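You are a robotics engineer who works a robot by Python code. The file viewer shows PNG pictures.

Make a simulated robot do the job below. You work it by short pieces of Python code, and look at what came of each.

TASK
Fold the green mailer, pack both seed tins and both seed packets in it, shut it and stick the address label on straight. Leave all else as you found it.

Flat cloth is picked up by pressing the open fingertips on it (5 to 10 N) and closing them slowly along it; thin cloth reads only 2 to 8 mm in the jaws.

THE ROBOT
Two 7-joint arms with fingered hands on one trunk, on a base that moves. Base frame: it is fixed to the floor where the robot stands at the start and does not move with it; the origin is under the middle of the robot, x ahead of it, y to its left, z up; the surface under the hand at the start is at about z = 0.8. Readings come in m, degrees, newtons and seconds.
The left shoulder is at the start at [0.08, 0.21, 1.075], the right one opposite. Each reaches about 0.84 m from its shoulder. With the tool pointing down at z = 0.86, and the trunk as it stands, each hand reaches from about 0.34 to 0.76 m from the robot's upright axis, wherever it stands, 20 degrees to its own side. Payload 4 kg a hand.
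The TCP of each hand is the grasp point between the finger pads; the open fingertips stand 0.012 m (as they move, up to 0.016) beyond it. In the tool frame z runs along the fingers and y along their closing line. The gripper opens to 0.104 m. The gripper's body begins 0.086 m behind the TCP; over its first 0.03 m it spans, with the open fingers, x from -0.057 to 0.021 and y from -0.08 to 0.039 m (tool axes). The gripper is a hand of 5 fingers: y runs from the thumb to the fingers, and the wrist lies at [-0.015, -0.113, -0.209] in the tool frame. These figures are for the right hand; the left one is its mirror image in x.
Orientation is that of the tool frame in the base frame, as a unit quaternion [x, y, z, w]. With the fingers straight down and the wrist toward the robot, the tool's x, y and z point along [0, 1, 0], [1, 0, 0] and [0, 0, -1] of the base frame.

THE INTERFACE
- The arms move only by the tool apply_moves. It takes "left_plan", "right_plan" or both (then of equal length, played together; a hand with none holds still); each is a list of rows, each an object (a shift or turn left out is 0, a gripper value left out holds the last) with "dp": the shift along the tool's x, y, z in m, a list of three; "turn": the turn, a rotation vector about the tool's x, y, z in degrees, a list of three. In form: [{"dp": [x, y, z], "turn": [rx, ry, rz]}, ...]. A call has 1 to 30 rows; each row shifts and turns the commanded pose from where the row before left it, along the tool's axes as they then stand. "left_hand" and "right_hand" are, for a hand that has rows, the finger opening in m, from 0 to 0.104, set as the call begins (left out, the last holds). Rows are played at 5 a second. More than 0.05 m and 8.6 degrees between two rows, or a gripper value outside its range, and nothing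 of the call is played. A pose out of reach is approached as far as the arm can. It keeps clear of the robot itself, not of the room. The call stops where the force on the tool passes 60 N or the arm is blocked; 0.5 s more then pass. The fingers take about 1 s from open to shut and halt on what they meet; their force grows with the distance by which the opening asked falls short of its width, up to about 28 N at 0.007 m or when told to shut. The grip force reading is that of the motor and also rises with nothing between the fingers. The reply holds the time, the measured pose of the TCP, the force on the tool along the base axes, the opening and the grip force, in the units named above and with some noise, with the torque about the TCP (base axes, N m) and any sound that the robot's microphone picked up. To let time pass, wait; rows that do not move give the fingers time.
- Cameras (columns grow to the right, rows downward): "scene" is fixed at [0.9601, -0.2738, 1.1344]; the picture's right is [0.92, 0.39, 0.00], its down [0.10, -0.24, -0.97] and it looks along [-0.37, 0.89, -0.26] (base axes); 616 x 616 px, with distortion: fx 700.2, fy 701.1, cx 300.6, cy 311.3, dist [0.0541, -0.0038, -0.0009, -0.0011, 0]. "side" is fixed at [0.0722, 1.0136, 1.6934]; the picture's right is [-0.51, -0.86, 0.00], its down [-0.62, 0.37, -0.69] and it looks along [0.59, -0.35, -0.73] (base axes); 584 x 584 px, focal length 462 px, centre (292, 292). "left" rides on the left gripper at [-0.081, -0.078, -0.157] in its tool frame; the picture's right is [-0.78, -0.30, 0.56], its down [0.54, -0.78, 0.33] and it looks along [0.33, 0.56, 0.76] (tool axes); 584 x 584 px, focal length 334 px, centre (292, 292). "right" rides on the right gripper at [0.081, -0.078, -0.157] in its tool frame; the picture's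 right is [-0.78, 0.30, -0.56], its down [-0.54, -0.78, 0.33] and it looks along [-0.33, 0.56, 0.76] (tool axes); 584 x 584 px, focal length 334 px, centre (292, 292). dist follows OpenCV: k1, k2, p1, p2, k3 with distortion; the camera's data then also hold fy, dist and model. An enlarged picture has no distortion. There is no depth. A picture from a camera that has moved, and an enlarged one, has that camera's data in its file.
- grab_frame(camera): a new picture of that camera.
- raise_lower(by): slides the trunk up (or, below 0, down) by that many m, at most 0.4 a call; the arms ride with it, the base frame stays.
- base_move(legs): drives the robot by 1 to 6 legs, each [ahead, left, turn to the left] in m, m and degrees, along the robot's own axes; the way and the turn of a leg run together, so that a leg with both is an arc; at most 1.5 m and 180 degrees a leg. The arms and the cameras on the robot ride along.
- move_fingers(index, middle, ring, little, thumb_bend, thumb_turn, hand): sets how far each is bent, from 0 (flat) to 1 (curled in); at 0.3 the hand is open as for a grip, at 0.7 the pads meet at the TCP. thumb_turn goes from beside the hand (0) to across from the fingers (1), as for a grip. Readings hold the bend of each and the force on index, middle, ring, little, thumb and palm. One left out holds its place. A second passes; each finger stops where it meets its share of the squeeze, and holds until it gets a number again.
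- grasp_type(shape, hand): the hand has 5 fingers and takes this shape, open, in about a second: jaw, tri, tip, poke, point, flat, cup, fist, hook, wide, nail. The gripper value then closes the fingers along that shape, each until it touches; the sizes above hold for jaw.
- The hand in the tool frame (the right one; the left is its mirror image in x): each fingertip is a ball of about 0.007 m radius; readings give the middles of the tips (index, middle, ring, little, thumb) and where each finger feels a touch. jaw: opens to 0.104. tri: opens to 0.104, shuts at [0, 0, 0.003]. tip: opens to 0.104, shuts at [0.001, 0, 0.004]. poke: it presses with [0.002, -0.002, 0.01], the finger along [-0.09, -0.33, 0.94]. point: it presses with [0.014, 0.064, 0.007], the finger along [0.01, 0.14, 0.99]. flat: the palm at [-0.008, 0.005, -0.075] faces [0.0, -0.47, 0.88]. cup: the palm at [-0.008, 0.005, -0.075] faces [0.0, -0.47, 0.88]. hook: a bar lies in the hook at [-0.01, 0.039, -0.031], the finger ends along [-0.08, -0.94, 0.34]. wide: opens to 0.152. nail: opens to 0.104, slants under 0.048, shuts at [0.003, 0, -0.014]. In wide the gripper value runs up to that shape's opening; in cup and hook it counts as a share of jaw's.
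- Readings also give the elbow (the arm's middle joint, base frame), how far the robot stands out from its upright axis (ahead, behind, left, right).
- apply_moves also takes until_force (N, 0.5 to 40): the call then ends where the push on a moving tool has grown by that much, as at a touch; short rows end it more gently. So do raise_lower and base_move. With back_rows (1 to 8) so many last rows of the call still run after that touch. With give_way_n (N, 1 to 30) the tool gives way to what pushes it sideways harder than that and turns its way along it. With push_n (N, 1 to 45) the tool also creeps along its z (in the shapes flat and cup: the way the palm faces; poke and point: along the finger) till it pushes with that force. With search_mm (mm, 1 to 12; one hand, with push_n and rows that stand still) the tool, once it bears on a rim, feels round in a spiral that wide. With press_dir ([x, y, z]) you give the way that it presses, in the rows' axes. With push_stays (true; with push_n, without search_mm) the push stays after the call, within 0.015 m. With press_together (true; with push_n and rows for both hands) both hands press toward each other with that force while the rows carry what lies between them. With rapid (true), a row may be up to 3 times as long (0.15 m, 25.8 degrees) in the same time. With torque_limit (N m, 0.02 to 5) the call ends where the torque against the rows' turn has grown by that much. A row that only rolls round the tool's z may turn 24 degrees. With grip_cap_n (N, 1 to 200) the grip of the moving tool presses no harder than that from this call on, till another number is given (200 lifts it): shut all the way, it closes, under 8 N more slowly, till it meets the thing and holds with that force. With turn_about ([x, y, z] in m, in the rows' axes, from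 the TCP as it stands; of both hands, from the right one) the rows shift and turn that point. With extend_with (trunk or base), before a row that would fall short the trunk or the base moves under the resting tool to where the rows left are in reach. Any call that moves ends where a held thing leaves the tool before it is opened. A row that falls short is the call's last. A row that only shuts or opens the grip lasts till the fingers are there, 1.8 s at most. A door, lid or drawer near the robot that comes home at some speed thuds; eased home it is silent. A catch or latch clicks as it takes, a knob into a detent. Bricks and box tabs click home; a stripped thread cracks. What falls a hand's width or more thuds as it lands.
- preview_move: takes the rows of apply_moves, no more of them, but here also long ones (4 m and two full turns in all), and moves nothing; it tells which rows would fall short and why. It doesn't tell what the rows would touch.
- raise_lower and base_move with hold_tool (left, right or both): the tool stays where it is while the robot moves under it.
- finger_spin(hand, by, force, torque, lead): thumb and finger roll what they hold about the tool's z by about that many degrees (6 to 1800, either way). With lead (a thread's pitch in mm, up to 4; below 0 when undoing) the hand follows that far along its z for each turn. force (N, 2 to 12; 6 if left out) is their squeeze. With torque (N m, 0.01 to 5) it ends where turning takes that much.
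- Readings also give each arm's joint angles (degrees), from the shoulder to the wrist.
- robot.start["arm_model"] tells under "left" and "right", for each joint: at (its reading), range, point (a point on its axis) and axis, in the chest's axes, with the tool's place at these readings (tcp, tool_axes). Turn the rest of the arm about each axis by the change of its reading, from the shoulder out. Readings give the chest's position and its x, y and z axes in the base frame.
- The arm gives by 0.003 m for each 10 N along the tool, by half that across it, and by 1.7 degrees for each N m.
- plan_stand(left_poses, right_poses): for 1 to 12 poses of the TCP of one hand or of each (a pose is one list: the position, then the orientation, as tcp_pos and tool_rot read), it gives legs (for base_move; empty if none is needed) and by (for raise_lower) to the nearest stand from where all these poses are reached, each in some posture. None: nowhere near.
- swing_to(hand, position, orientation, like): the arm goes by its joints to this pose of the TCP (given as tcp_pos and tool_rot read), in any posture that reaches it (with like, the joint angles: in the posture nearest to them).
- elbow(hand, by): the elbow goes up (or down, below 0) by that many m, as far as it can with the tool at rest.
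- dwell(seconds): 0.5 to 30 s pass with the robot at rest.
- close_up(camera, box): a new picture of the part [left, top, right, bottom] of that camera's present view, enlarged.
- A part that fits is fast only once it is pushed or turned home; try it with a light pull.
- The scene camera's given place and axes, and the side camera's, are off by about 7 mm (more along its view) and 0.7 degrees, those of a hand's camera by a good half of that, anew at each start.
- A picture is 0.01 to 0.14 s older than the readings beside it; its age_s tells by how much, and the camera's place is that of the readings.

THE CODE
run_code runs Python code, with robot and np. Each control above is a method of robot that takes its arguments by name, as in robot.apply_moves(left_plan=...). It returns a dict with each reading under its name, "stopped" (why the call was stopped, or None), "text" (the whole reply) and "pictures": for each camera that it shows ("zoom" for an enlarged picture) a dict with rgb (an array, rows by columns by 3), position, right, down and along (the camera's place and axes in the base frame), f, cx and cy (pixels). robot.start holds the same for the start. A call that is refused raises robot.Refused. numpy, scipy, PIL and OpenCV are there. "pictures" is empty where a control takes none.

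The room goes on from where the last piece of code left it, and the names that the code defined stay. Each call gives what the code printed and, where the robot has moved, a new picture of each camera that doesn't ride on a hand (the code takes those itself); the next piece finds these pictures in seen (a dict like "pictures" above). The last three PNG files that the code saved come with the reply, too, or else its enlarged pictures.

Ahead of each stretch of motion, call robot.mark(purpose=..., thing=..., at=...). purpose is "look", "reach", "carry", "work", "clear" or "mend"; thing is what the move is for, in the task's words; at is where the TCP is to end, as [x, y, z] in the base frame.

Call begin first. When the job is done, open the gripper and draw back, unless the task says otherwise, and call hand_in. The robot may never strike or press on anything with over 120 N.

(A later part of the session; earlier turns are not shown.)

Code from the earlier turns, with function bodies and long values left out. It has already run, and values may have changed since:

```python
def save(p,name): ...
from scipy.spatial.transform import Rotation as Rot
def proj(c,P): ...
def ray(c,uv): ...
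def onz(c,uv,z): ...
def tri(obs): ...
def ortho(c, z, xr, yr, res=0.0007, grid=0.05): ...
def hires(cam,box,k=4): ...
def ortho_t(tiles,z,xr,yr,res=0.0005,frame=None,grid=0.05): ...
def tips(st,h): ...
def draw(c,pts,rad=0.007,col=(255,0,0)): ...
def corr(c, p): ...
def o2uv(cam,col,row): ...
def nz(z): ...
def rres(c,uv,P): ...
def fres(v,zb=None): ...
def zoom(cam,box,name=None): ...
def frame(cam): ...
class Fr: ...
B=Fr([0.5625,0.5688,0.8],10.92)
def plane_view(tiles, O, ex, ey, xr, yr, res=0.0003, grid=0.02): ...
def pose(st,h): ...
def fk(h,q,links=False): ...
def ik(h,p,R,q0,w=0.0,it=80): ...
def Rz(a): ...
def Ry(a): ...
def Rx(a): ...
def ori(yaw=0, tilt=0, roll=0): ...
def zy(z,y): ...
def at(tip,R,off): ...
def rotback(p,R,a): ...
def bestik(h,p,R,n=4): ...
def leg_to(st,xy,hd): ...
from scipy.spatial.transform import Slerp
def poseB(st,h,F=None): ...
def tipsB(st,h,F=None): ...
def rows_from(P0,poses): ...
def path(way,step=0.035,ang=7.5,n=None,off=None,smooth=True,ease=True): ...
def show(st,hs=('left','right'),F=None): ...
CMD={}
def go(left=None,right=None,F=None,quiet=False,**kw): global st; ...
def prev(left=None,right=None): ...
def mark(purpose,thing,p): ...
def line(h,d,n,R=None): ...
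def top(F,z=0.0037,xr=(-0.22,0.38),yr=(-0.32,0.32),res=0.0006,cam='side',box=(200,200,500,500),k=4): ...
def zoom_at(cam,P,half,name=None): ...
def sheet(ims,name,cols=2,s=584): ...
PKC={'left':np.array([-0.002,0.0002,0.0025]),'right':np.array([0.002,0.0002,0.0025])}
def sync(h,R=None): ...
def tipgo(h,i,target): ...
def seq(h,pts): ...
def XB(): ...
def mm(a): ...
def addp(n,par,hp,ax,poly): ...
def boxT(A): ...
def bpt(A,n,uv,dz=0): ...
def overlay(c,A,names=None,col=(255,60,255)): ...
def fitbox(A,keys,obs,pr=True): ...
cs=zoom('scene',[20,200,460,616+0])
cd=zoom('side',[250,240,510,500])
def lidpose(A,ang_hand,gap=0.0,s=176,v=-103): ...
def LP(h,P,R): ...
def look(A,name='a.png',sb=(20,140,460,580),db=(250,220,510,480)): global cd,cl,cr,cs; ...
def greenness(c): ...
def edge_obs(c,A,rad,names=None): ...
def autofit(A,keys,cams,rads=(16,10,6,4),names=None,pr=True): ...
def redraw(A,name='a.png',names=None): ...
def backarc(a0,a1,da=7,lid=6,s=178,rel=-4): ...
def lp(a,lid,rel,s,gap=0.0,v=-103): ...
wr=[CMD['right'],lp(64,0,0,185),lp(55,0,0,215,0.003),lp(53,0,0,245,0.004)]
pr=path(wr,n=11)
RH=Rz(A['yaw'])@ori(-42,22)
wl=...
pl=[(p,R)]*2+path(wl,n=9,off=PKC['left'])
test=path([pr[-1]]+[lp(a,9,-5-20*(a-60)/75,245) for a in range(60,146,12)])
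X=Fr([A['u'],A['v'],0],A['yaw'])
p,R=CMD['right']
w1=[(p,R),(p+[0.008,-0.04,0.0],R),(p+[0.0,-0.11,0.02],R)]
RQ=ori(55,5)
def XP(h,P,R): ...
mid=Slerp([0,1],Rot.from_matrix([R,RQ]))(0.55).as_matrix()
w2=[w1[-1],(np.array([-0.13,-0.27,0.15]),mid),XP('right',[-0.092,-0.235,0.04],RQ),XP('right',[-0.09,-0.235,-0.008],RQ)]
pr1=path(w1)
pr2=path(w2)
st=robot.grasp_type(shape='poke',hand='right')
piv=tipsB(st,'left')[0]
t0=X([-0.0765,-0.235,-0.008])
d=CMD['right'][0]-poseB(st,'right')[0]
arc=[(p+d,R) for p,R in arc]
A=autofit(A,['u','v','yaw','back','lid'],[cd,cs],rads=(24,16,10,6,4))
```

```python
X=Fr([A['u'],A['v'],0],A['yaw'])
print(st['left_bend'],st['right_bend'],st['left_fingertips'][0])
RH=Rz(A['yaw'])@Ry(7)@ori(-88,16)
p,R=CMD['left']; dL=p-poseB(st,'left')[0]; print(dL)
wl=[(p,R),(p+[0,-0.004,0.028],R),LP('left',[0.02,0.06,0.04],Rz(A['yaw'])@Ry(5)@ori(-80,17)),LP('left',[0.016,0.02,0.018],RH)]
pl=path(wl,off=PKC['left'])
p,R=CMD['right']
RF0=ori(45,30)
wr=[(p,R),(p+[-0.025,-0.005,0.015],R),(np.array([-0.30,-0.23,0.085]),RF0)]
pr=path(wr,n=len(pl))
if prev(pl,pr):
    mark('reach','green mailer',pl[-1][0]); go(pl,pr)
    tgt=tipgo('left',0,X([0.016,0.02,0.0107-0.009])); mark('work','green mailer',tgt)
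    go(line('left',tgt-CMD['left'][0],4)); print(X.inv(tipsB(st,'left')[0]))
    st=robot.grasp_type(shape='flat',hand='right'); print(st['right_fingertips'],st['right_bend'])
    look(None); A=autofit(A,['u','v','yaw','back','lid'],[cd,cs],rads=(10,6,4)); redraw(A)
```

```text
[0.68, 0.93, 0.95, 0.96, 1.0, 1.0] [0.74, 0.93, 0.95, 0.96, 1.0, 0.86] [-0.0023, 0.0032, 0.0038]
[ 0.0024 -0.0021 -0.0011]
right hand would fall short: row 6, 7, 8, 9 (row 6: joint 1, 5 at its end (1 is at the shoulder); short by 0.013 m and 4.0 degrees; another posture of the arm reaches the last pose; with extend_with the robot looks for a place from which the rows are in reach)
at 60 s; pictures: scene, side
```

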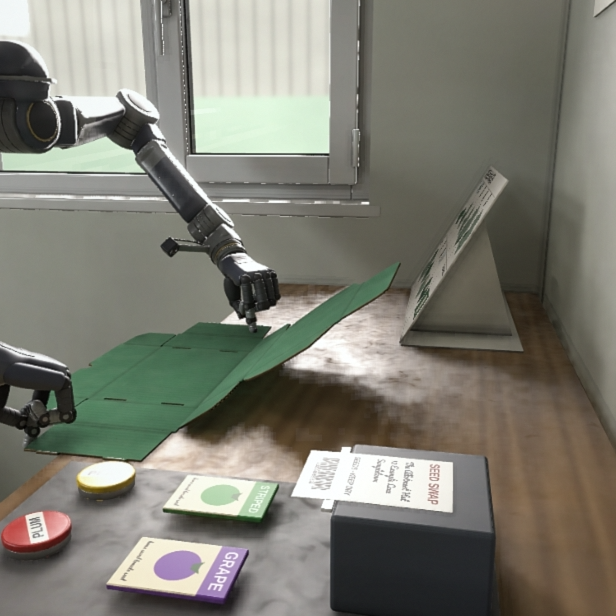

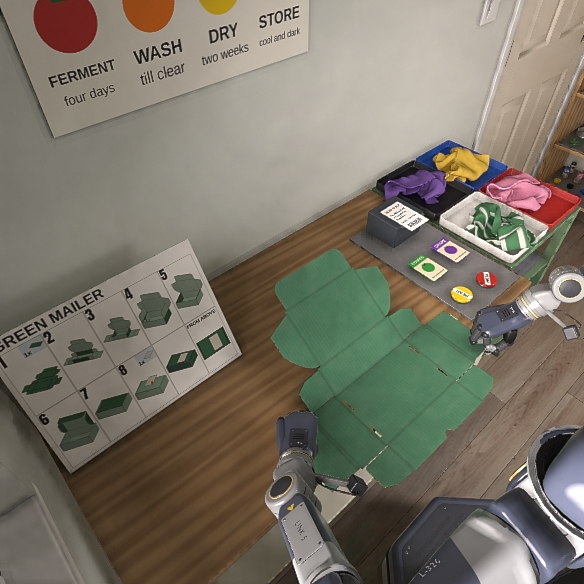

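```python
FT=np.array([-0.011,0.107,-0.022])
def chestB(st): 
    return B.inv(st['chest position']), B.R.T@np.array(st['chest axes']).T
def track(h,poses,q0,dch=(0,0,0),w=0.25):
    c,Rc=chestB(st); c=c+np.array(dch); q=np.array(q0,float); out=[]
    for p,R in poses:
        q,e,m=ik(h,Rc.T@(p-c),Rc.T@R,q,w=w,it=25); el=Rc@fk(h,q,True)[2][3]+c; out.append((q.copy(),e,m,el))
    return out
def frontpose(th,r=0.058,v=-0.06,yaw=42,off=0.0,tip=None):
    tip=FT if tip is None else tip
    P=bpt(dict(A,front=th),'front',(-74-r*1000,v*1000),dz=-(0.0017+0.007+off))
    pitch=np.interp(th,[0,60,100,145,180],[-3,5,15,42,55]); R=Rz(A['yaw'])@ori(yaw,60-pitch)
    return (P-R@tip,R)
FP=[frontpose(t) for t in (0,20,40,60,80,100,120,145,170)]
for dch in ((0,0,0),(-0.08,0,0),(-0.08,0,0.08),(-0.12,0,0.05)):
    print(dch)
    for q0 in ([80,50,-100,110,40,-20,0],[10,-10,-10,100,0,-30,0],[-40,-30,40,100,0,-30,0]):
        o=track('right',[FP[0]]*3+FP,q0,dch)[3:]
        print('   ',o[0][0].round(0),o[-1][0].round(0),'err',round(max(x[1] for x in o),4),'margin',round(min(x[2] for x in o)),o[0][3].round(2))
```

```text
(0, 0, 0)
    [ 107.   47. -147.   87.   30.   71.  -26.] [  51.   81. -147.  130.  161.   47.  -83.] err 0.3297 margin 0 [-0.54 -0.46  0.16]
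    [-48. -35.  -1.  69.   9.  66.  -6.] [-55. -37.  28. 130.  23. -51.  -9.] err 0.0 margin 13 [-0.59 -0.38  0.12]
    [-36. -35.  -1.  69.  -4.  65.   1.] [-59. -38.  30. 130.  22. -50.  -6.] err 0.0 margin 13 [-0.62 -0.35  0.12]
(-0.08, 0, 0)
    [ 104.   36. -147.   73.   31.   64.  -12.] [  36.   95. -145.  119.  163.   35.  -63.] err 0.2057 margin 0 [-0.6  -0.42  0.12]
    [-51. -27.  12.  68.   0.  59.   5.] [-70. -20.  53. 118.  31. -62. -19.] err 0.0 margin 19 [-0.65 -0.36  0.09]
    [-43. -26.  10.  68.  -7.  59.  10.] [-71. -21.  53. 118.  31. -61. -18.] err 0.0 margin 19 [-0.66 -0.34  0.09]
(-0.08, 0, 0.08)
    [  89.   18. -147.   38.   29.   78.   -4.] [  42.   76. -146.  106.  157.   33.  -73.] err 0.1847 margin 0 [-0.55 -0.35  0.15]
    [-50. -13.  18.  37.  -7.  75.   7.] [-77. -28.  48. 106.  31. -41. -15.] err 0.0 margin 16 [-0.6  -0.3   0.14]
    [-45. -12.  16.  37. -11.  75.   8.] [-78. -29.  48. 106.  31. -41. -14.] err 0.0 margin 15 [-0.61 -0.3   0.14]
(-0.12, 0, 0.05)
    [  77.   23. -147.   48.   36.   71.   -6.] [  74.   42. -116.  104.   33.  -39.    7.] err 0.0766 margin 0 [-0.57 -0.37  0.13]
    [-52. -14.  24.  48. -12.  67.  13.] [-81. -16.  64. 104.  33. -55. -26.] err 0.0 margin 6 [-0.65 -0.31  0.11]
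    [-48. -13.  23.  48. -15.  67.  14.] [-82. -17.  64. 104.  33. -55. -26.] err 0.0 margin 6 [-0.65 -0.3   0.11]
at 60 s; pictures: none, as the robot has not moved
```

```python
p,R=CMD['right']
def tryp(way,h='right'):
    t=robot.preview_move(**{h+'_plan':rows_from(CMD[h],way)})['text']; return '\n'.join(l for l in t.split('\n') if 'fingertips at' not in l)
up=(p+[-0.025,-0.005,0.015],R)
for yaw in (42,60,75):
  for p0 in (0,20,35):
    def fp(th,off=0):
        P=bpt(dict(A,front=th),'front',(-74-58,-70),dz=-(0.0087+off))
        pitch=np.interp(th,[0,60,100,145,180],[p0,max(p0,5),max(p0,15),42,55]); R=Rz(A['yaw'])@ori(yaw,60-pitch); return (P-R@FT,R)
    f0=fp(0,0.01)
    way=[up,(np.array([-0.27,-0.27,0.08]),ori(70,25)),(f0[0]+[-0.04,-0.06,0.02],f0[1]),f0]+[fp(t) for t in (30,60,90,120,145)]
    print(yaw,p0,tryp(way)[:230])
```

```text
42 0 right hand would fall short: row 3, 4, 5, 6, 7, 8, 9 (row 3: joint 1, 5 at its end (1 is at the shoulder); short by 0.211 m and 42.0 degrees; another posture of the arm reaches the last pose; with extend_with the robot looks for a
42 20 right hand would fall short: row 3, 4, 5, 6, 7, 8, 9 (row 3: joint 1, 5 at its end (1 is at the shoulder); short by 0.193 m and 29.0 degrees; another posture of the arm reaches the last pose; with extend_with the robot looks for a
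42 35 right hand would fall short: row 3, 4, 5, 6, 7, 8, 9 (row 3: joint 1, 5 at its end (1 is at the shoulder); short by 0.174 m and 25.0 degrees; another posture of the arm reaches the last pose; with extend_with the robot looks for a
60 0 right hand would fall short: row 3, 4, 5, 6, 7, 8 (row 3: joint 1, 5 at its end (1 is at the shoulder); short by 0.18 m and 30.0 degrees; another posture of the arm reaches the last pose; with extend_with the robot looks for a pla
60 20 right hand would fall short: row 3, 4, 5, 6, 7, 8 (row 3: joint 1, 5 at its end (1 is at the shoulder); short by 0.153 m and 14.0 degrees; another posture of the arm reaches the last pose; with extend_with the robot looks for a pl
60 35 right hand would fall short: row 3, 4, 5, 6 (row 3: joint 1, 3, 5 at its end (1 is at the shoulder); short by 0.105 m and 6.0 degrees; another posture of the arm reaches the last pose; with extend_with the robot looks for a place 
75 0 right hand would fall short: row 3, 4, 5 (row 3: joint 1, 3, 5 at its end (1 is at the shoulder); short by 0.089 m and 14.0 degrees; another posture of the arm reaches the last pose; with extend_with the robot looks for a place fr
75 20 right hand would fall short: row 3, 4, 5 (row 3: joint 1, 3 at its end (1 is at the shoulder); short by 0.066 m and 5.0 degrees; another posture of the arm reaches the last pose; with extend_with the robot looks for a place from w
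75 35 right hand would fall short: row 3, 4 (row 3: joint 1, 3 at its end (1 is at the shoulder); short by 0.041 m and 1.0 degrees; another posture of the arm reaches the last pose; with extend_with the robot looks for a place from whic
at 60 s; pictures: scene, side
```

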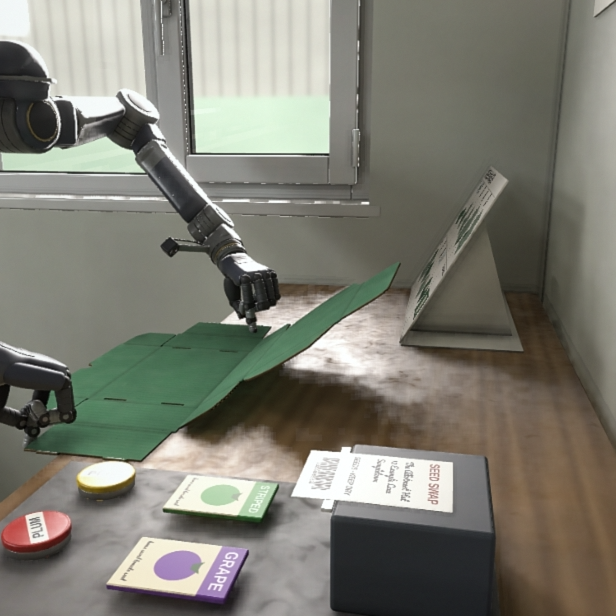

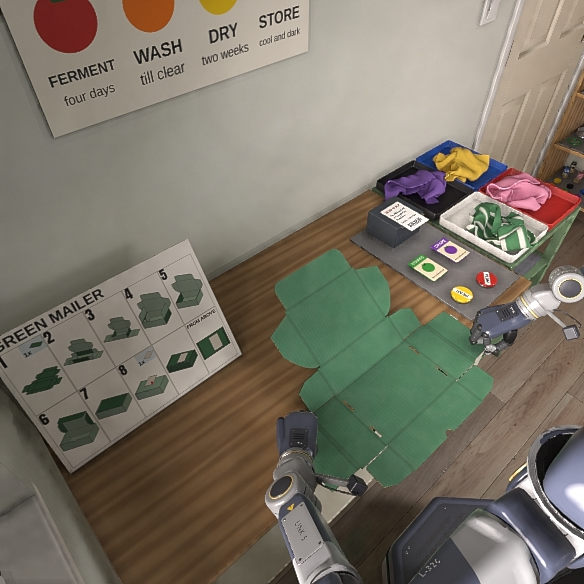

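```python
p,R=CMD['right']
wr=[(p,R),(p+[-0.022,-0.008,0.012],R),(p+[-0.035,-0.02,0.06],R)]
wl[-1]=LP('left',[0.016,0.02,0.028],RH)
pl=path(wl,off=PKC['left']); pr=path(wr,n=len(pl))
if prev(pl,pr):
    mark('reach','green mailer',pl[-1][0]); go(pl,pr)
    st=robot.base_move(legs=[[-0.14,0,0]],hold_tool='both'); show(st)
    x,y,h=st['robot x, y, heading']; print(B.inv([x,y,0.8]),h-B.deg)
    for h in('left','right'): CMD[h]=poseB(st,h)
    for yaw,p0 in ((42,0),(50,10),(60,20)):
        def fp(th,off=0):
            P=bpt(dict(A,front=th),'front',(-74-58,-70),dz=-(0.0087+off))
            pitch=np.interp(th,[0,60,100,145,180],[p0,max(p0,5),max(p0,15),42,55]); R=Rz(A['yaw'])@ori(yaw,60-pitch); return (P-R@FT,R)
        f0=fp(0,0.01)
        way=[(f0[0]+[-0.02,-0.05,0.05],f0[1]),f0]+[fp(t) for t in (30,60,90,120,145)]
        print(yaw,p0,tryp(way)[:230])
```

```text
every row is in reach
t 62.7 stopped None
  left p [-0.1217  0.0202  0.0293] z [-0.12 -0.27 -0.96] y [ 0.05 -0.96  0.26] F [-0.2 -0.5  0. ] w 0.0002 ff [0.0, 0.0, 0.1, 0.0, 0.0, 0.1] 
     q [32.5, 98.2, -135.0, 86.9, 6.8, 37.6, 73.3] elb [-0.228  0.352  0.41 ]
  right p [-0.2453 -0.2586  0.0543] z [ 0.05  0.08 -1.  ] y [0.57 0.82 0.09] F [ 0.1 -0.5 -0.5] w 0.0 ff [0.0, 0.0, 0.0, 0.0, 0.0, 0.0] 
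     q [100.4, 93.0, -120.4, 127.5, 107.9, -29.3, -50.0] elb [-0.536 -0.529  0.378]
  >> ["left joints allow a turn about the tool's z of: [240.0, -200.0]", "right joints allow a turn about the tool's z of: [10.0, -200.0]"]
t 65.9 stopped None
  left p [-0.1182  0.0204  0.0286] z [-0.12 -0.27 -0.96] y [ 0.05 -0.96  0.26] F [ 0.  -0.4  0.1] w 0.0002 ff [0.0, 0.0, 0.0, 0.0, 0.0, 0.1] 
     q [16.9, 88.9, -134.7, 44.5, 5.5, 62.1, 80.6] elb [-0.324  0.28   0.362]
  right p [-0.2424 -0.257   0.0548] z [ 0.05  0.08 -1.  ] y [0.57 0.82 0.09] F [-0.3  0.2  0.2] w 0.0 ff [0.0, 0.0, 0.1, 0.0, 0.0, 0.1] 
     q [75.2, 88.4, -110.3, 103.7, 113.4, -34.9, -44.2] elb [-0.543 -0.534  0.349]
[-0.6845 -0.0328  0.    ] 0.4800000000000004
42 0 every row is in reach
50 10 every row is in reach
60 20 every row is in reach
at 66 s; pictures: scene, side
```

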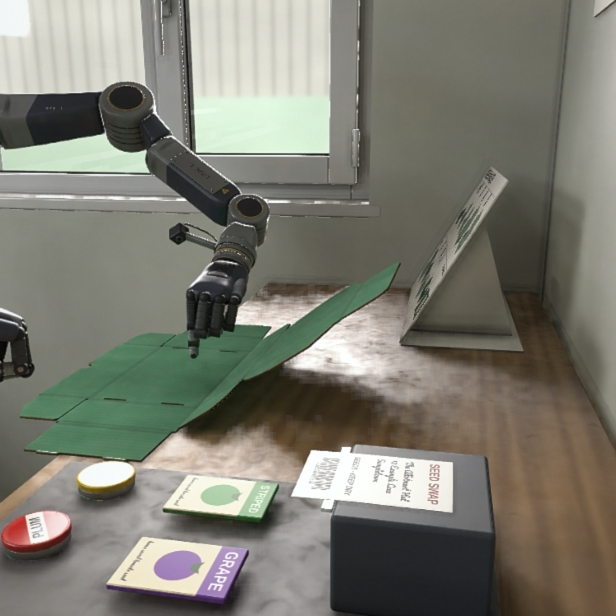

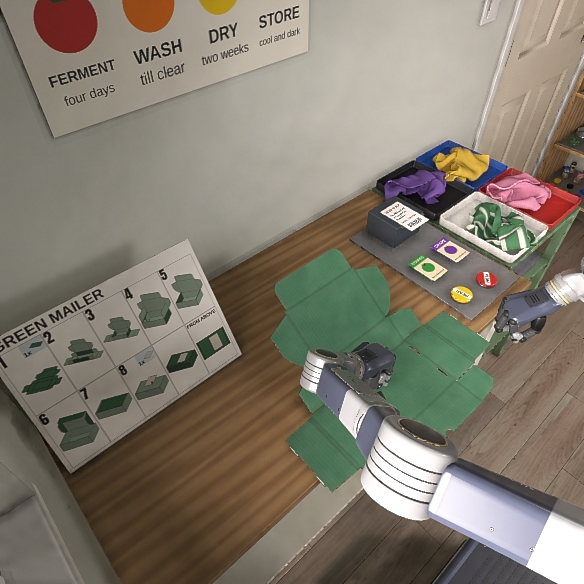

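```python
def fp(th,off=0,r=58,v=-60,yaw=42,tip=None):
    tip=FT if tip is None else tip
    P=bpt(dict(A,front=th),'front',(-74-r,v),dz=-(0.0087+off))
    pitch=np.interp(th,[0,60,100,145,180],[0,5,15,42,55]); R=Rz(A['yaw'])@ori(yaw,TILT0-pitch); return (P-R@tip,R)
TILT0=58
f0=fp(0,0.012,r=105)
mark('reach','green mailer',f0[0])
st=robot.grasp_type(shape='flat',hand='right')
wr=[CMD['right'],(f0[0]+[0.03,-0.05,0.11],ori(48,35)),f0]
pr=path(wr,off=FT)
tgt=tipgo('left',0,X([0.016,0.02,0.0107-0.009]))
pl=path([CMD['left'],(tgt,CMD['left'][1])],n=len(pr))
print(np.array([X.inv(p+R@FT) for p,R in pr]))
if prev(pl,pr):
    go(pl,pr); print(X.inv(tipsB(st,'left')[0]),'\n',X.inv(tipsB(st,'right')),st['right_fingertips'],st['right_bend'])
    look(None,db=(300,260,584,544)); A=autofit(A,['u','v','yaw','back'],[cd,cs],rads=(10,6,4)); redraw(A)
```

```text
[[-0.0463 -0.1579  0.0862]
 [-0.069  -0.1297  0.0838]
 [-0.0902 -0.1059  0.0797]
 [-0.1099 -0.0877  0.074 ]
 [-0.1278 -0.0766  0.067 ]
 [-0.1443 -0.0693  0.052 ]
 [-0.1595 -0.0635  0.0269]
 [-0.1733 -0.0603 -0.0043]
 [-0.1789 -0.06   -0.0193]]
every row is in reach
t 71.9 stopped None
  left p [-0.1195  0.0202  0.012 ] z [-0.12 -0.28 -0.95] y [ 0.05 -0.96  0.27] F [-2.8  2.6 15. ] w 0.0002 ff [15.7, 0.1, 0.0, 0.1, 0.0, 0.1] 
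     q [18.3, 83.0, -125.0, 41.6, -6.1, 62.5, 83.5] elb [-0.326  0.291  0.327]
  right p [-0.3548 -0.0767 -0.1203] z [ 0.64  0.55 -0.53] y [0.4  0.35 0.85] F [-0.4  0.6 -1.1] w 0.0 ff [0.0, 0.0, 0.0, 0.0, 0.1, 0.0] 
     q [74.5, -31.6, -16.4, 71.5, 79.4, -94.8, -138.3] elb [-0.658 -0.074  0.106]
  >> ["left joints allow a turn about the tool's z of: [30.0, -60.0]", "right joints allow a turn about the tool's z of: [100.0, -70.0]"]
[0.0159 0.0224 0.009 ] 
 [[-0.2006 -0.05   -0.0261]
 [-0.1783 -0.0604 -0.0192]
 [-0.1703 -0.0815 -0.0251]
 [-0.1715 -0.1132 -0.0365]
 [-0.2491 -0.0558 -0.0484]] [[0.0114, 0.0956, -0.025], [-0.0112, 0.1065, -0.0204], [-0.0323, 0.0971, -0.0241], [-0.0551, 0.0757, -0.0366], [0.0394, 0.0555, -0.0471]] [0.0, 0.01, 0.0, 0.0, 0.71, 0.0]
fit u=-0.1382(0.3) v=-0.0010(0.5) yaw=-1.0(0.1) back=34.0(0.1) n 144 med 0.6
at 72 s; pictures: scene, side, a.png
```

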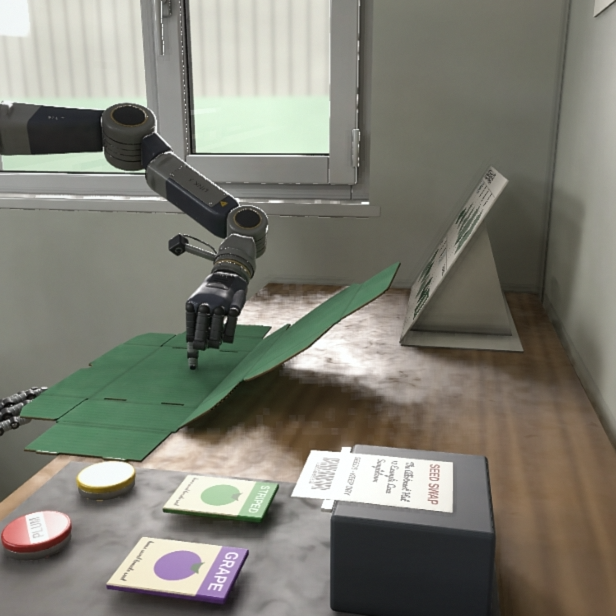

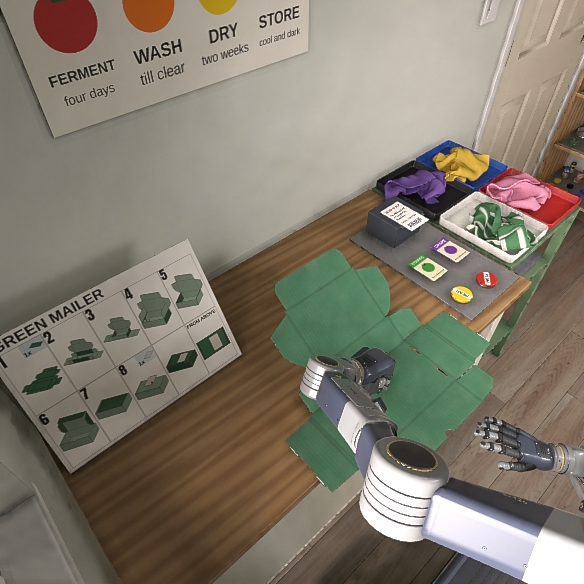

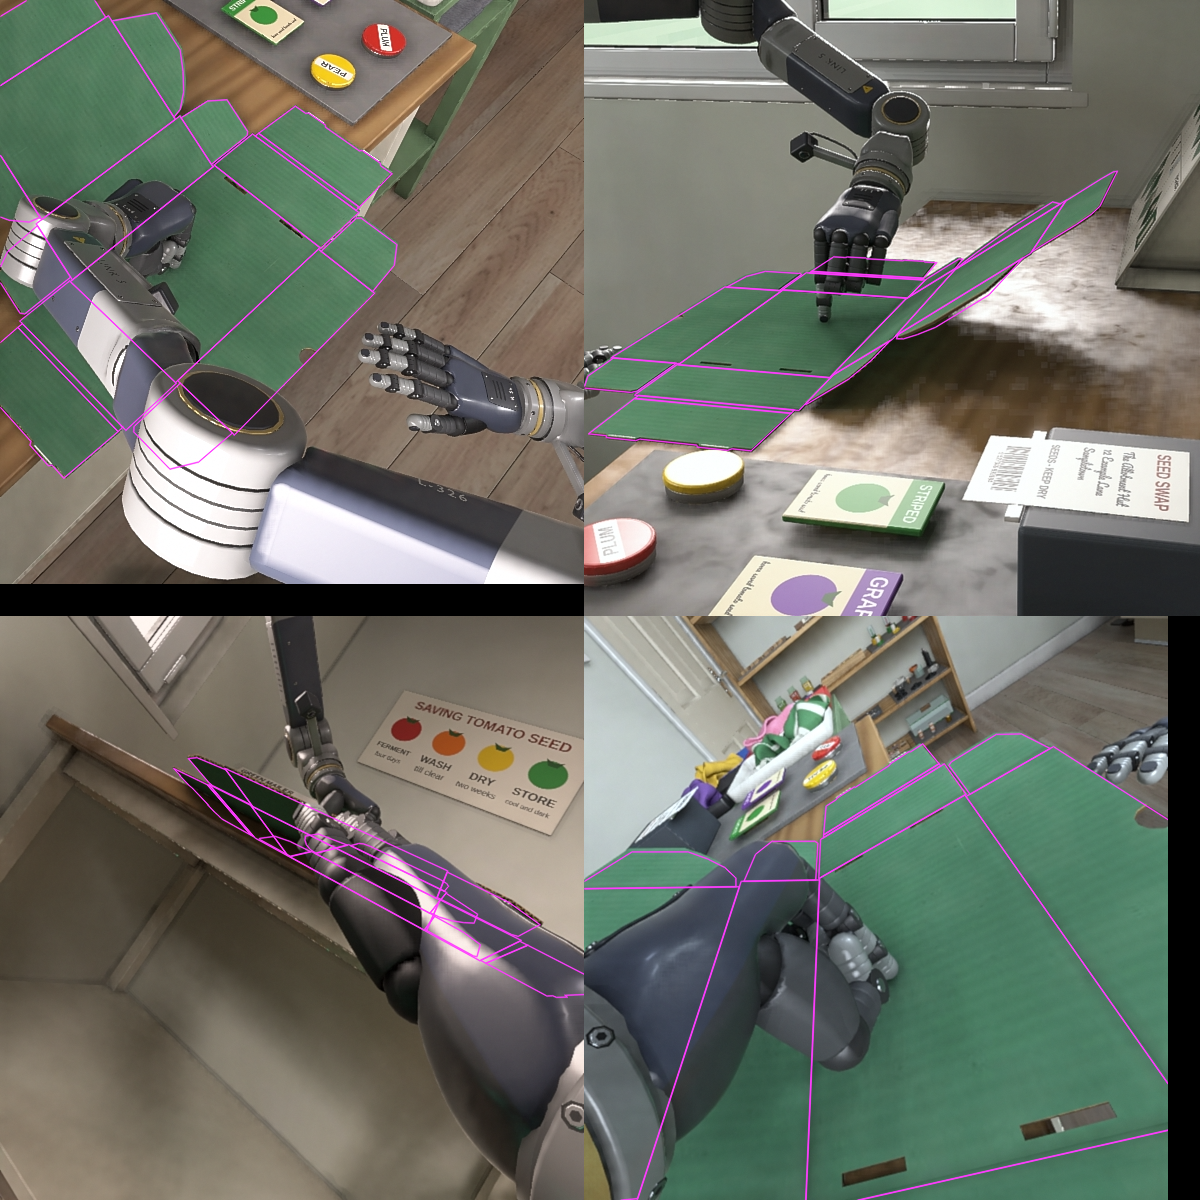

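```python
X=Fr([A['u'],A['v'],0],A['yaw'])
FLAT={'right':np.array(st['right_fingertips'])}; FLAT['left']=FLAT['right']*[-1,1,1]; FT=FLAT['right'][1]
def touch(A,pan,uv,R,tipset,ref,off=0.0,side=-1):
    """pose with tip ref over flat point uv of the panel, nearest ball just touching its outer (side=-1) or inner face"""
    n=boxT(A)[pan][0][:,2]*side; P=bpt(A,pan,uv); q=(tipset-tipset[ref])@R.T
    P=P+n*(0.0017+0.007+off-(q@n).min()); return (P-R@tipset[ref],R)
def fp(th,off=0,r=55,v=-35,yaw=28):
    pitch=np.interp(th,[0,60,100,145,180],[-5,3,14,40,55]); R=Rz(A['yaw'])@ori(yaw,52-pitch)
    return touch(dict(A,front=th),'front',(-74-r,v),R,FLAT['right'][:4],1,off)
way=[CMD['right'],fp(0,0.008,r=62),fp(0,0.001)]
pr=path(way,step=0.02,off=FT)+path([fp(t) for t in range(0,101,10)],step=0.011,off=FT)
pr2=path([fp(t) for t in range(100,151,10)],step=0.011,off=FT)
print(len(pr),len(pr2))
if prev(right=pr+pr2):
    mark('work','green mailer',pr[-1][0]); go(right=pr); show(st,['left']); print(X.inv(tipsB(st,'right')))
    A.update(front=96); look(None,db=(270,250,530,510),sb=(0,200,380,580)); A=autofit(A,['u','v','yaw','front','back'],[cd,cs],rads=(16,10,6,4)); redraw(A)
```

```text
16 6
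every row is in reach
t 75.6 stopped None
  right p [-0.2821 -0.0588 -0.0223] z [ 0.56  0.28 -0.78] y [0.7  0.35 0.62] F [-3.7 -0.3 -0.8] w 0.0 ff [0.0, 0.3, 5.1, 0.0, 0.0, 0.0] 
     q [76.9, -56.8, -34.0, 108.5, 55.9, -62.3, -115.5] elb [-0.674  0.009  0.202]
  >> ["right joints allow a turn about the tool's z of: [20.0, -300.0]"]
t 75.6 stopped None
  left p [-0.1157  0.0204  0.0108] z [-0.11 -0.28 -0.96] y [ 0.06 -0.96  0.27] F [ 5.5  1.2 11.9] w 0.0002 ff [11.6, 0.0, 0.0, 0.0, 0.1, 0.0] 
     q [18.4, 82.9, -125.0, 41.3, -6.2, 62.1, 83.3] elb [-0.326  0.29   0.327]
  >> ["right joints allow a turn about the tool's z of: [20.0, -300.0]"]
[[-0.0957 -0.0228  0.0568]
 [-0.0742 -0.0364  0.0663]
 [-0.074  -0.0586  0.0559]
 [-0.085  -0.0923  0.0535]
 [-0.1486 -0.0189  0.0491]]
fit u=-0.1322(0.2) v=-0.0075(0.4) yaw=1.6(0.1) front=92.4(0.4) back=34.0(0.1) n 179 med 0.58
at 76 s; pictures: scene, side, a.png
```

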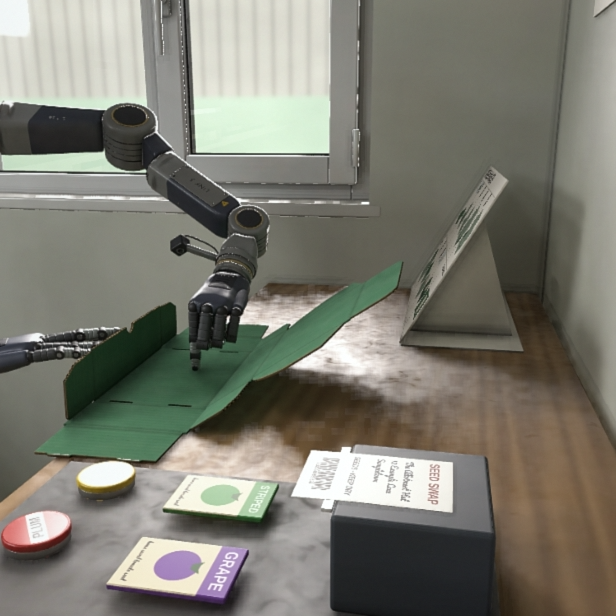

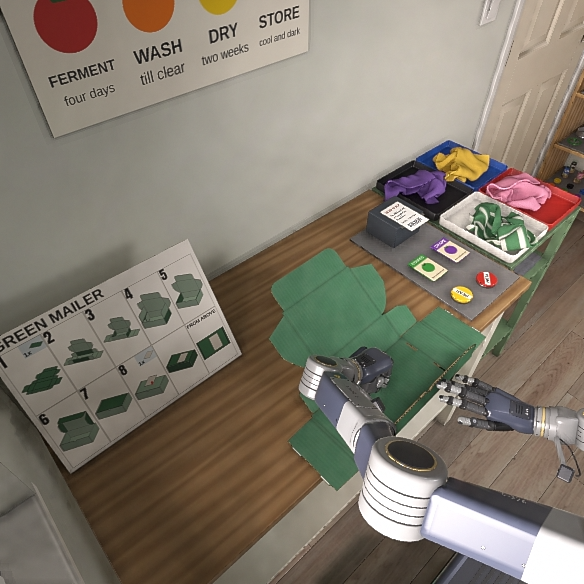

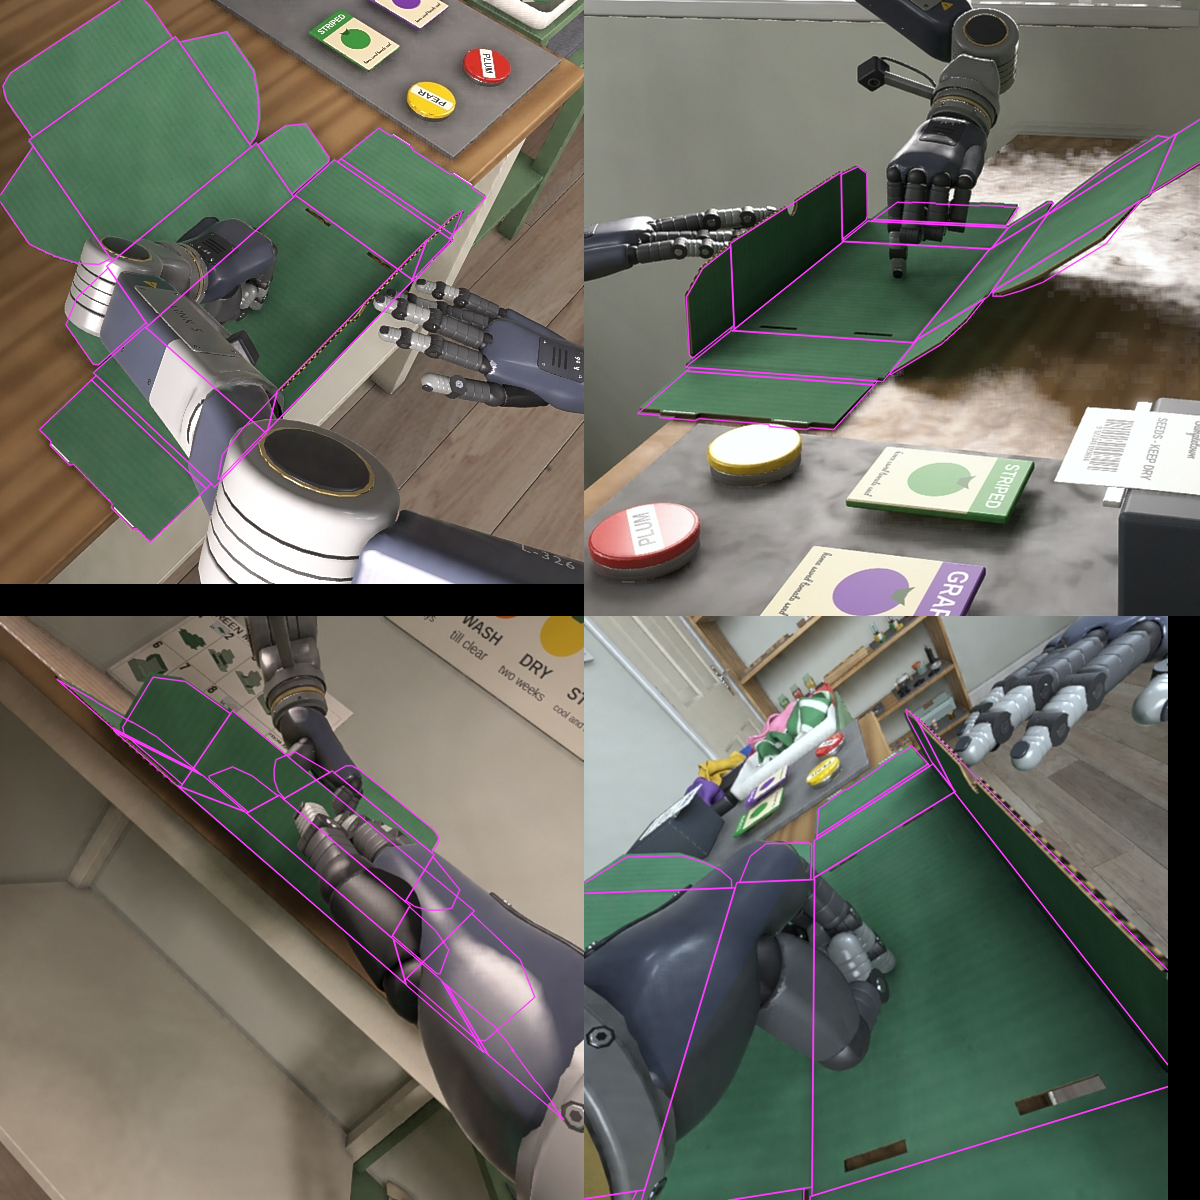

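```python
X=Fr([A['u'],A['v'],0],A['yaw'])
pr=path([CMD['right']]+[fp(t,r=52,yaw=22) for t in range(105,154,12)],step=0.011,off=FT)
if prev(right=pr):
    mark('work','green mailer',pr[-1][0]); go(right=pr); show(st,['left']); print(X.inv(tipsB(st,'right')))
    for i in range(2):
        st=robot.dwell(seconds=1.0); print(st['time'],B.R.T@np.array(st['right_contact_force']),st['right_finger forces'])
    A.update(front=148); look(None,db=(270,250,530,510),sb=(0,200,380,580)); A=autofit(A,['u','v','yaw','front','back'],[cd,cs,cl],rads=(16,10,6,4)); redraw(A)
```

```text
every row is in reach
t 77.5 stopped None
  right p [-0.261  -0.0737  0.001 ] z [ 0.17  0.07 -0.98] y [0.9  0.4  0.18] F [-6.8 -0.1  5.4] w 0.0 ff [0.0, 9.7, 0.1, 0.0, 0.1, 0.1] 
     q [86.1, -60.2, -64.4, 116.0, -8.0, -59.8, -70.1] elb [-0.64   0.022  0.21 ]
  >> ["right joints allow a turn about the tool's z of: [30.0, -40.0]"]
t 77.5 stopped None
  left p [-0.1179  0.0206  0.0112] z [-0.11 -0.28 -0.96] y [ 0.06 -0.96  0.27] F [ 2.9 -0.9  9.7] w 0.0002 ff [10.8, 0.0, 0.1, 0.0, 0.1, 0.0] 
     q [18.2, 82.8, -125.0, 41.2, -6.2, 62.2, 83.3] elb [-0.33   0.288  0.325]
  >> ["right joints allow a turn about the tool's z of: [30.0, -40.0]"]
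[[-0.0522 -0.0178  0.0426]
 [-0.034  -0.0322  0.0406]
 [-0.0332 -0.0586  0.0421]
 [-0.047  -0.0875  0.051 ]
 [-0.103  -0.0083  0.057 ]]
78.5 [-7.2057  1.1865  6.3   ] [0.0, 10.0, 0.0, 0.0, 0.1, 0.0]
79.5 [-6.9904  1.2468  7.7   ] [0.1, 9.7, 0.0, 0.0, 0.0, 0.0]
fit u=-0.1280(0.2) v=-0.0079(0.4) yaw=2.9(0.1) front=126.2(0.6) back=34.2(0.1) n 227 med 0.8
at 79 s; pictures: scene, side, a.png
```

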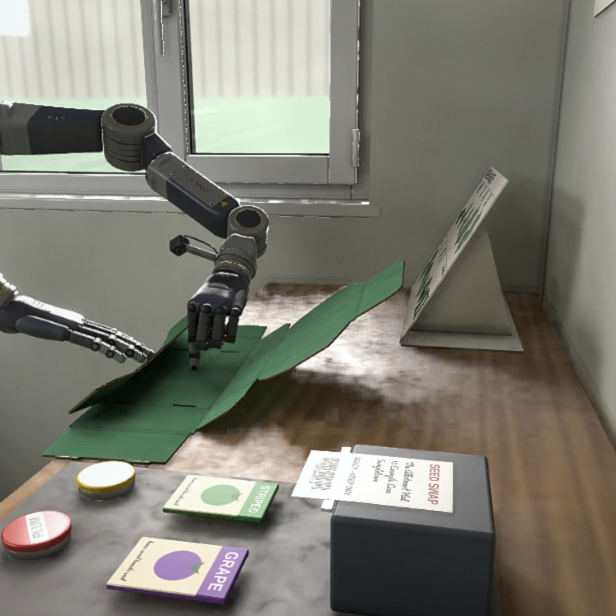

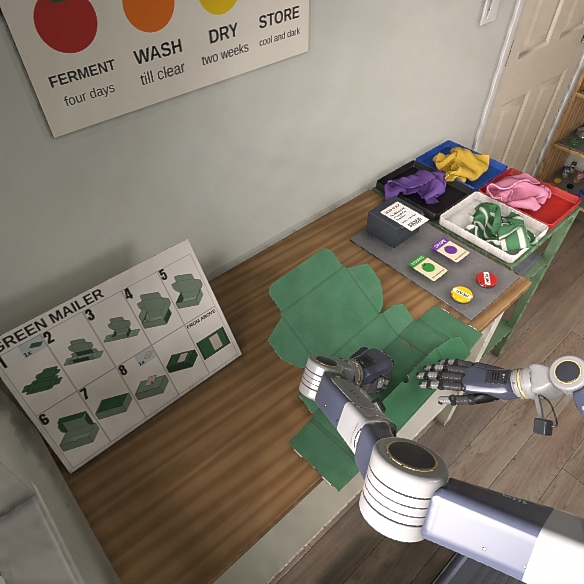

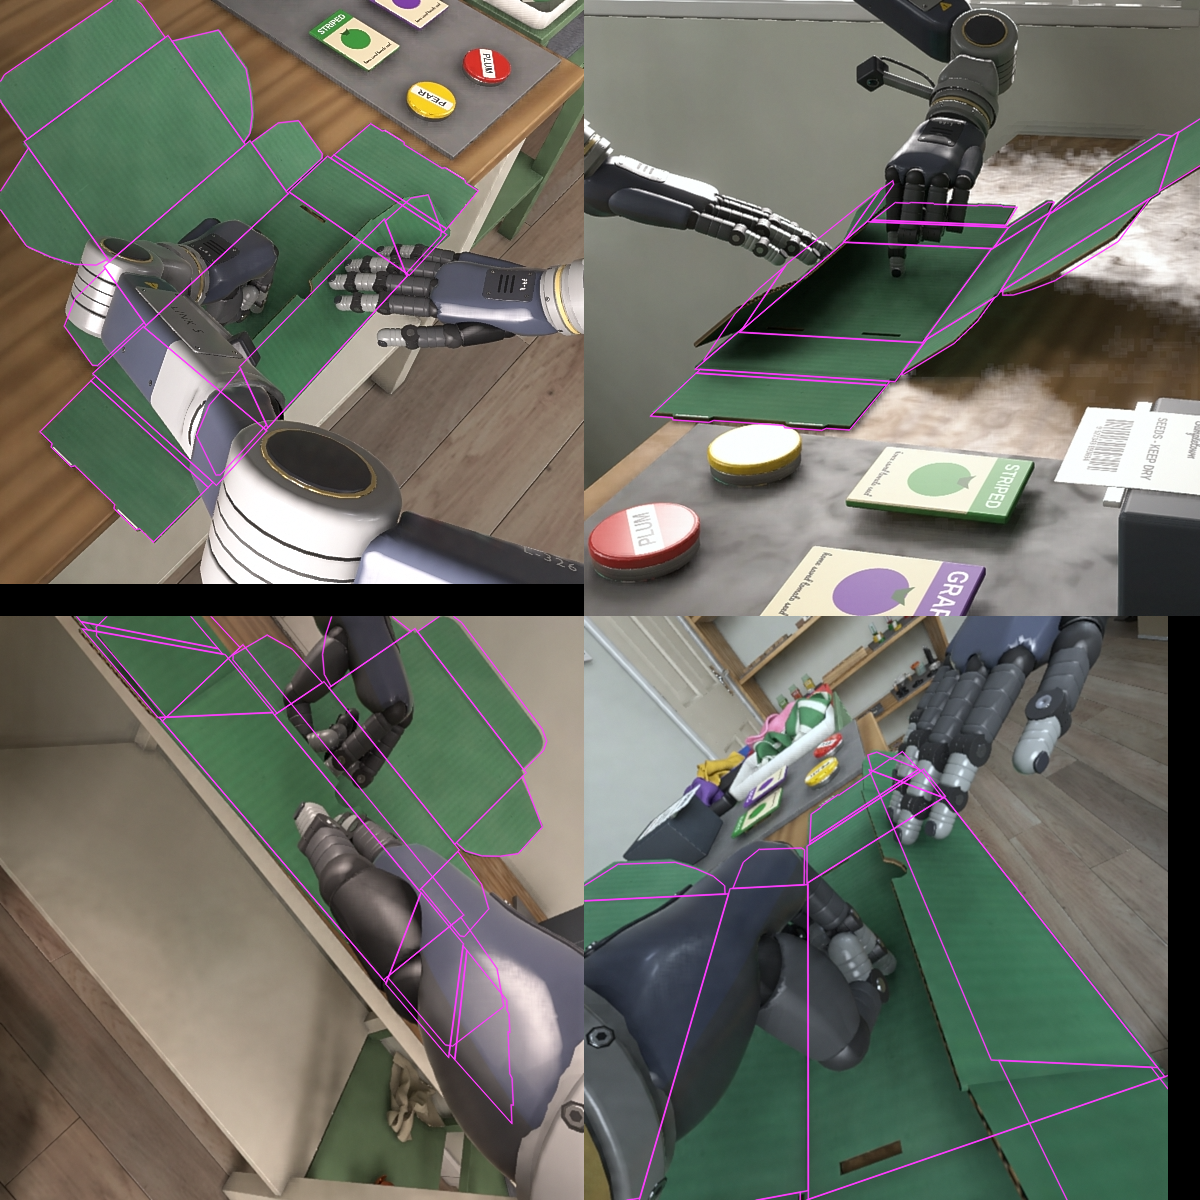

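```python
A=fitbox(A,['front'],[(cl,(377,475),'front',(-145,115)),(cl,(321,262),'front',(-145,10))])
X=Fr([A['u'],A['v'],0],A['yaw'])
pr=path([CMD['right']]+[fp(t,r=52,yaw=22,off=0.002) for t in range(130,39,-15)],step=0.016,off=FT)
if prev(right=pr):
    mark('clear','green mailer',pr[-1][0]); go(right=pr); show(st,['left'])
    A.update(front=70); look(None,db=(270,250,530,510),sb=(0,200,380,580)); redraw(A)
```

```text
{'front': 138.6} res mm [ 1.4 -1.4 -5.6 -0.2]
every row is in reach
t 84.2 stopped None
  right p [-0.296  -0.0611 -0.0687] z [ 0.72  0.32 -0.62] y [0.56 0.26 0.79] F [ 0.7 -0.1 -0.2] w 0.0 ff [0.0, 0.1, 0.1, 0.0, 0.0, 0.0] 
     q [-45.8, -27.2, 4.9, 89.3, 34.8, 30.7, -28.4] elb [-0.711 -0.356  0.097]
  >> ["right joints allow a turn about the tool's z of: [160.0, -70.0]"]
t 84.2 stopped None
  left p [-0.1195  0.0218  0.0113] z [-0.11 -0.27 -0.96] y [ 0.05 -0.96  0.27] F [-0.6  3.4 12.7] w 0.0002 ff [12.7, 0.0, 0.0, 0.0, 0.1, 0.0] 
     q [18.5, 83.0, -125.1, 41.5, -6.2, 62.3, 83.4] elb [-0.327  0.289  0.326]
  >> ["right joints allow a turn about the tool's z of: [160.0, -70.0]"]
at 84 s; pictures: scene, side, a.png
```

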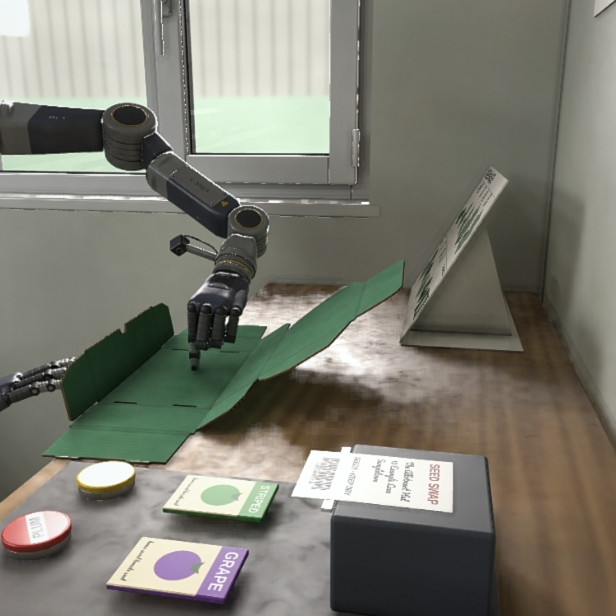

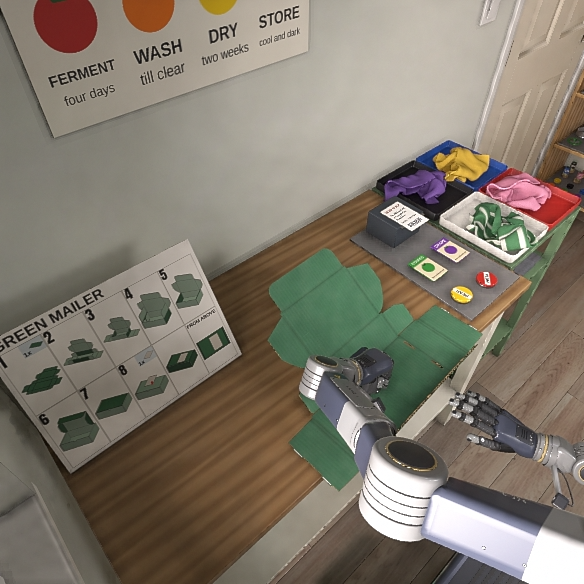

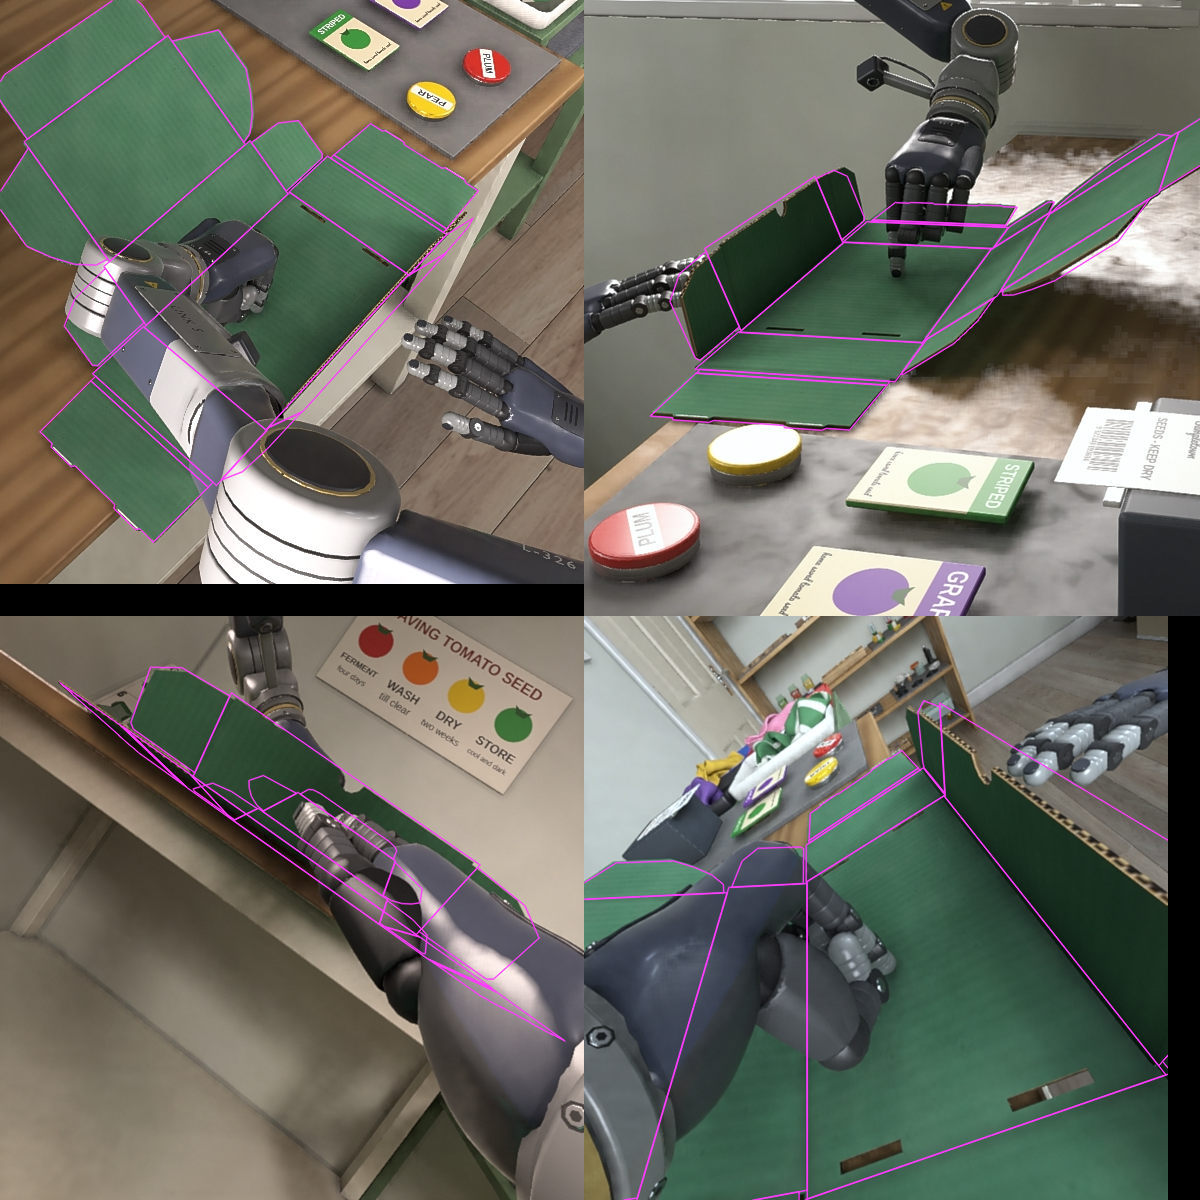

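```python
A.update(front=78)
A=autofit(A,['u','v','yaw','front','back','earFL','earFR'],[cd,cs,cl],rads=(10,6,4)); redraw(A)
sheet([zoom('left',[330,60,584,314]),zoom('left',[400,330,584,514])],'b.png')
```

```text
fit u=-0.1286(0.3) v=-0.0080(0.4) yaw=2.9(0.1) front=83.0(0.4) back=34.0(0.1) earFL=-3.6(0.8) earFR=-0.9(0.6) n 207 med 0.66
at 84 s; pictures: a.png, b.png
```

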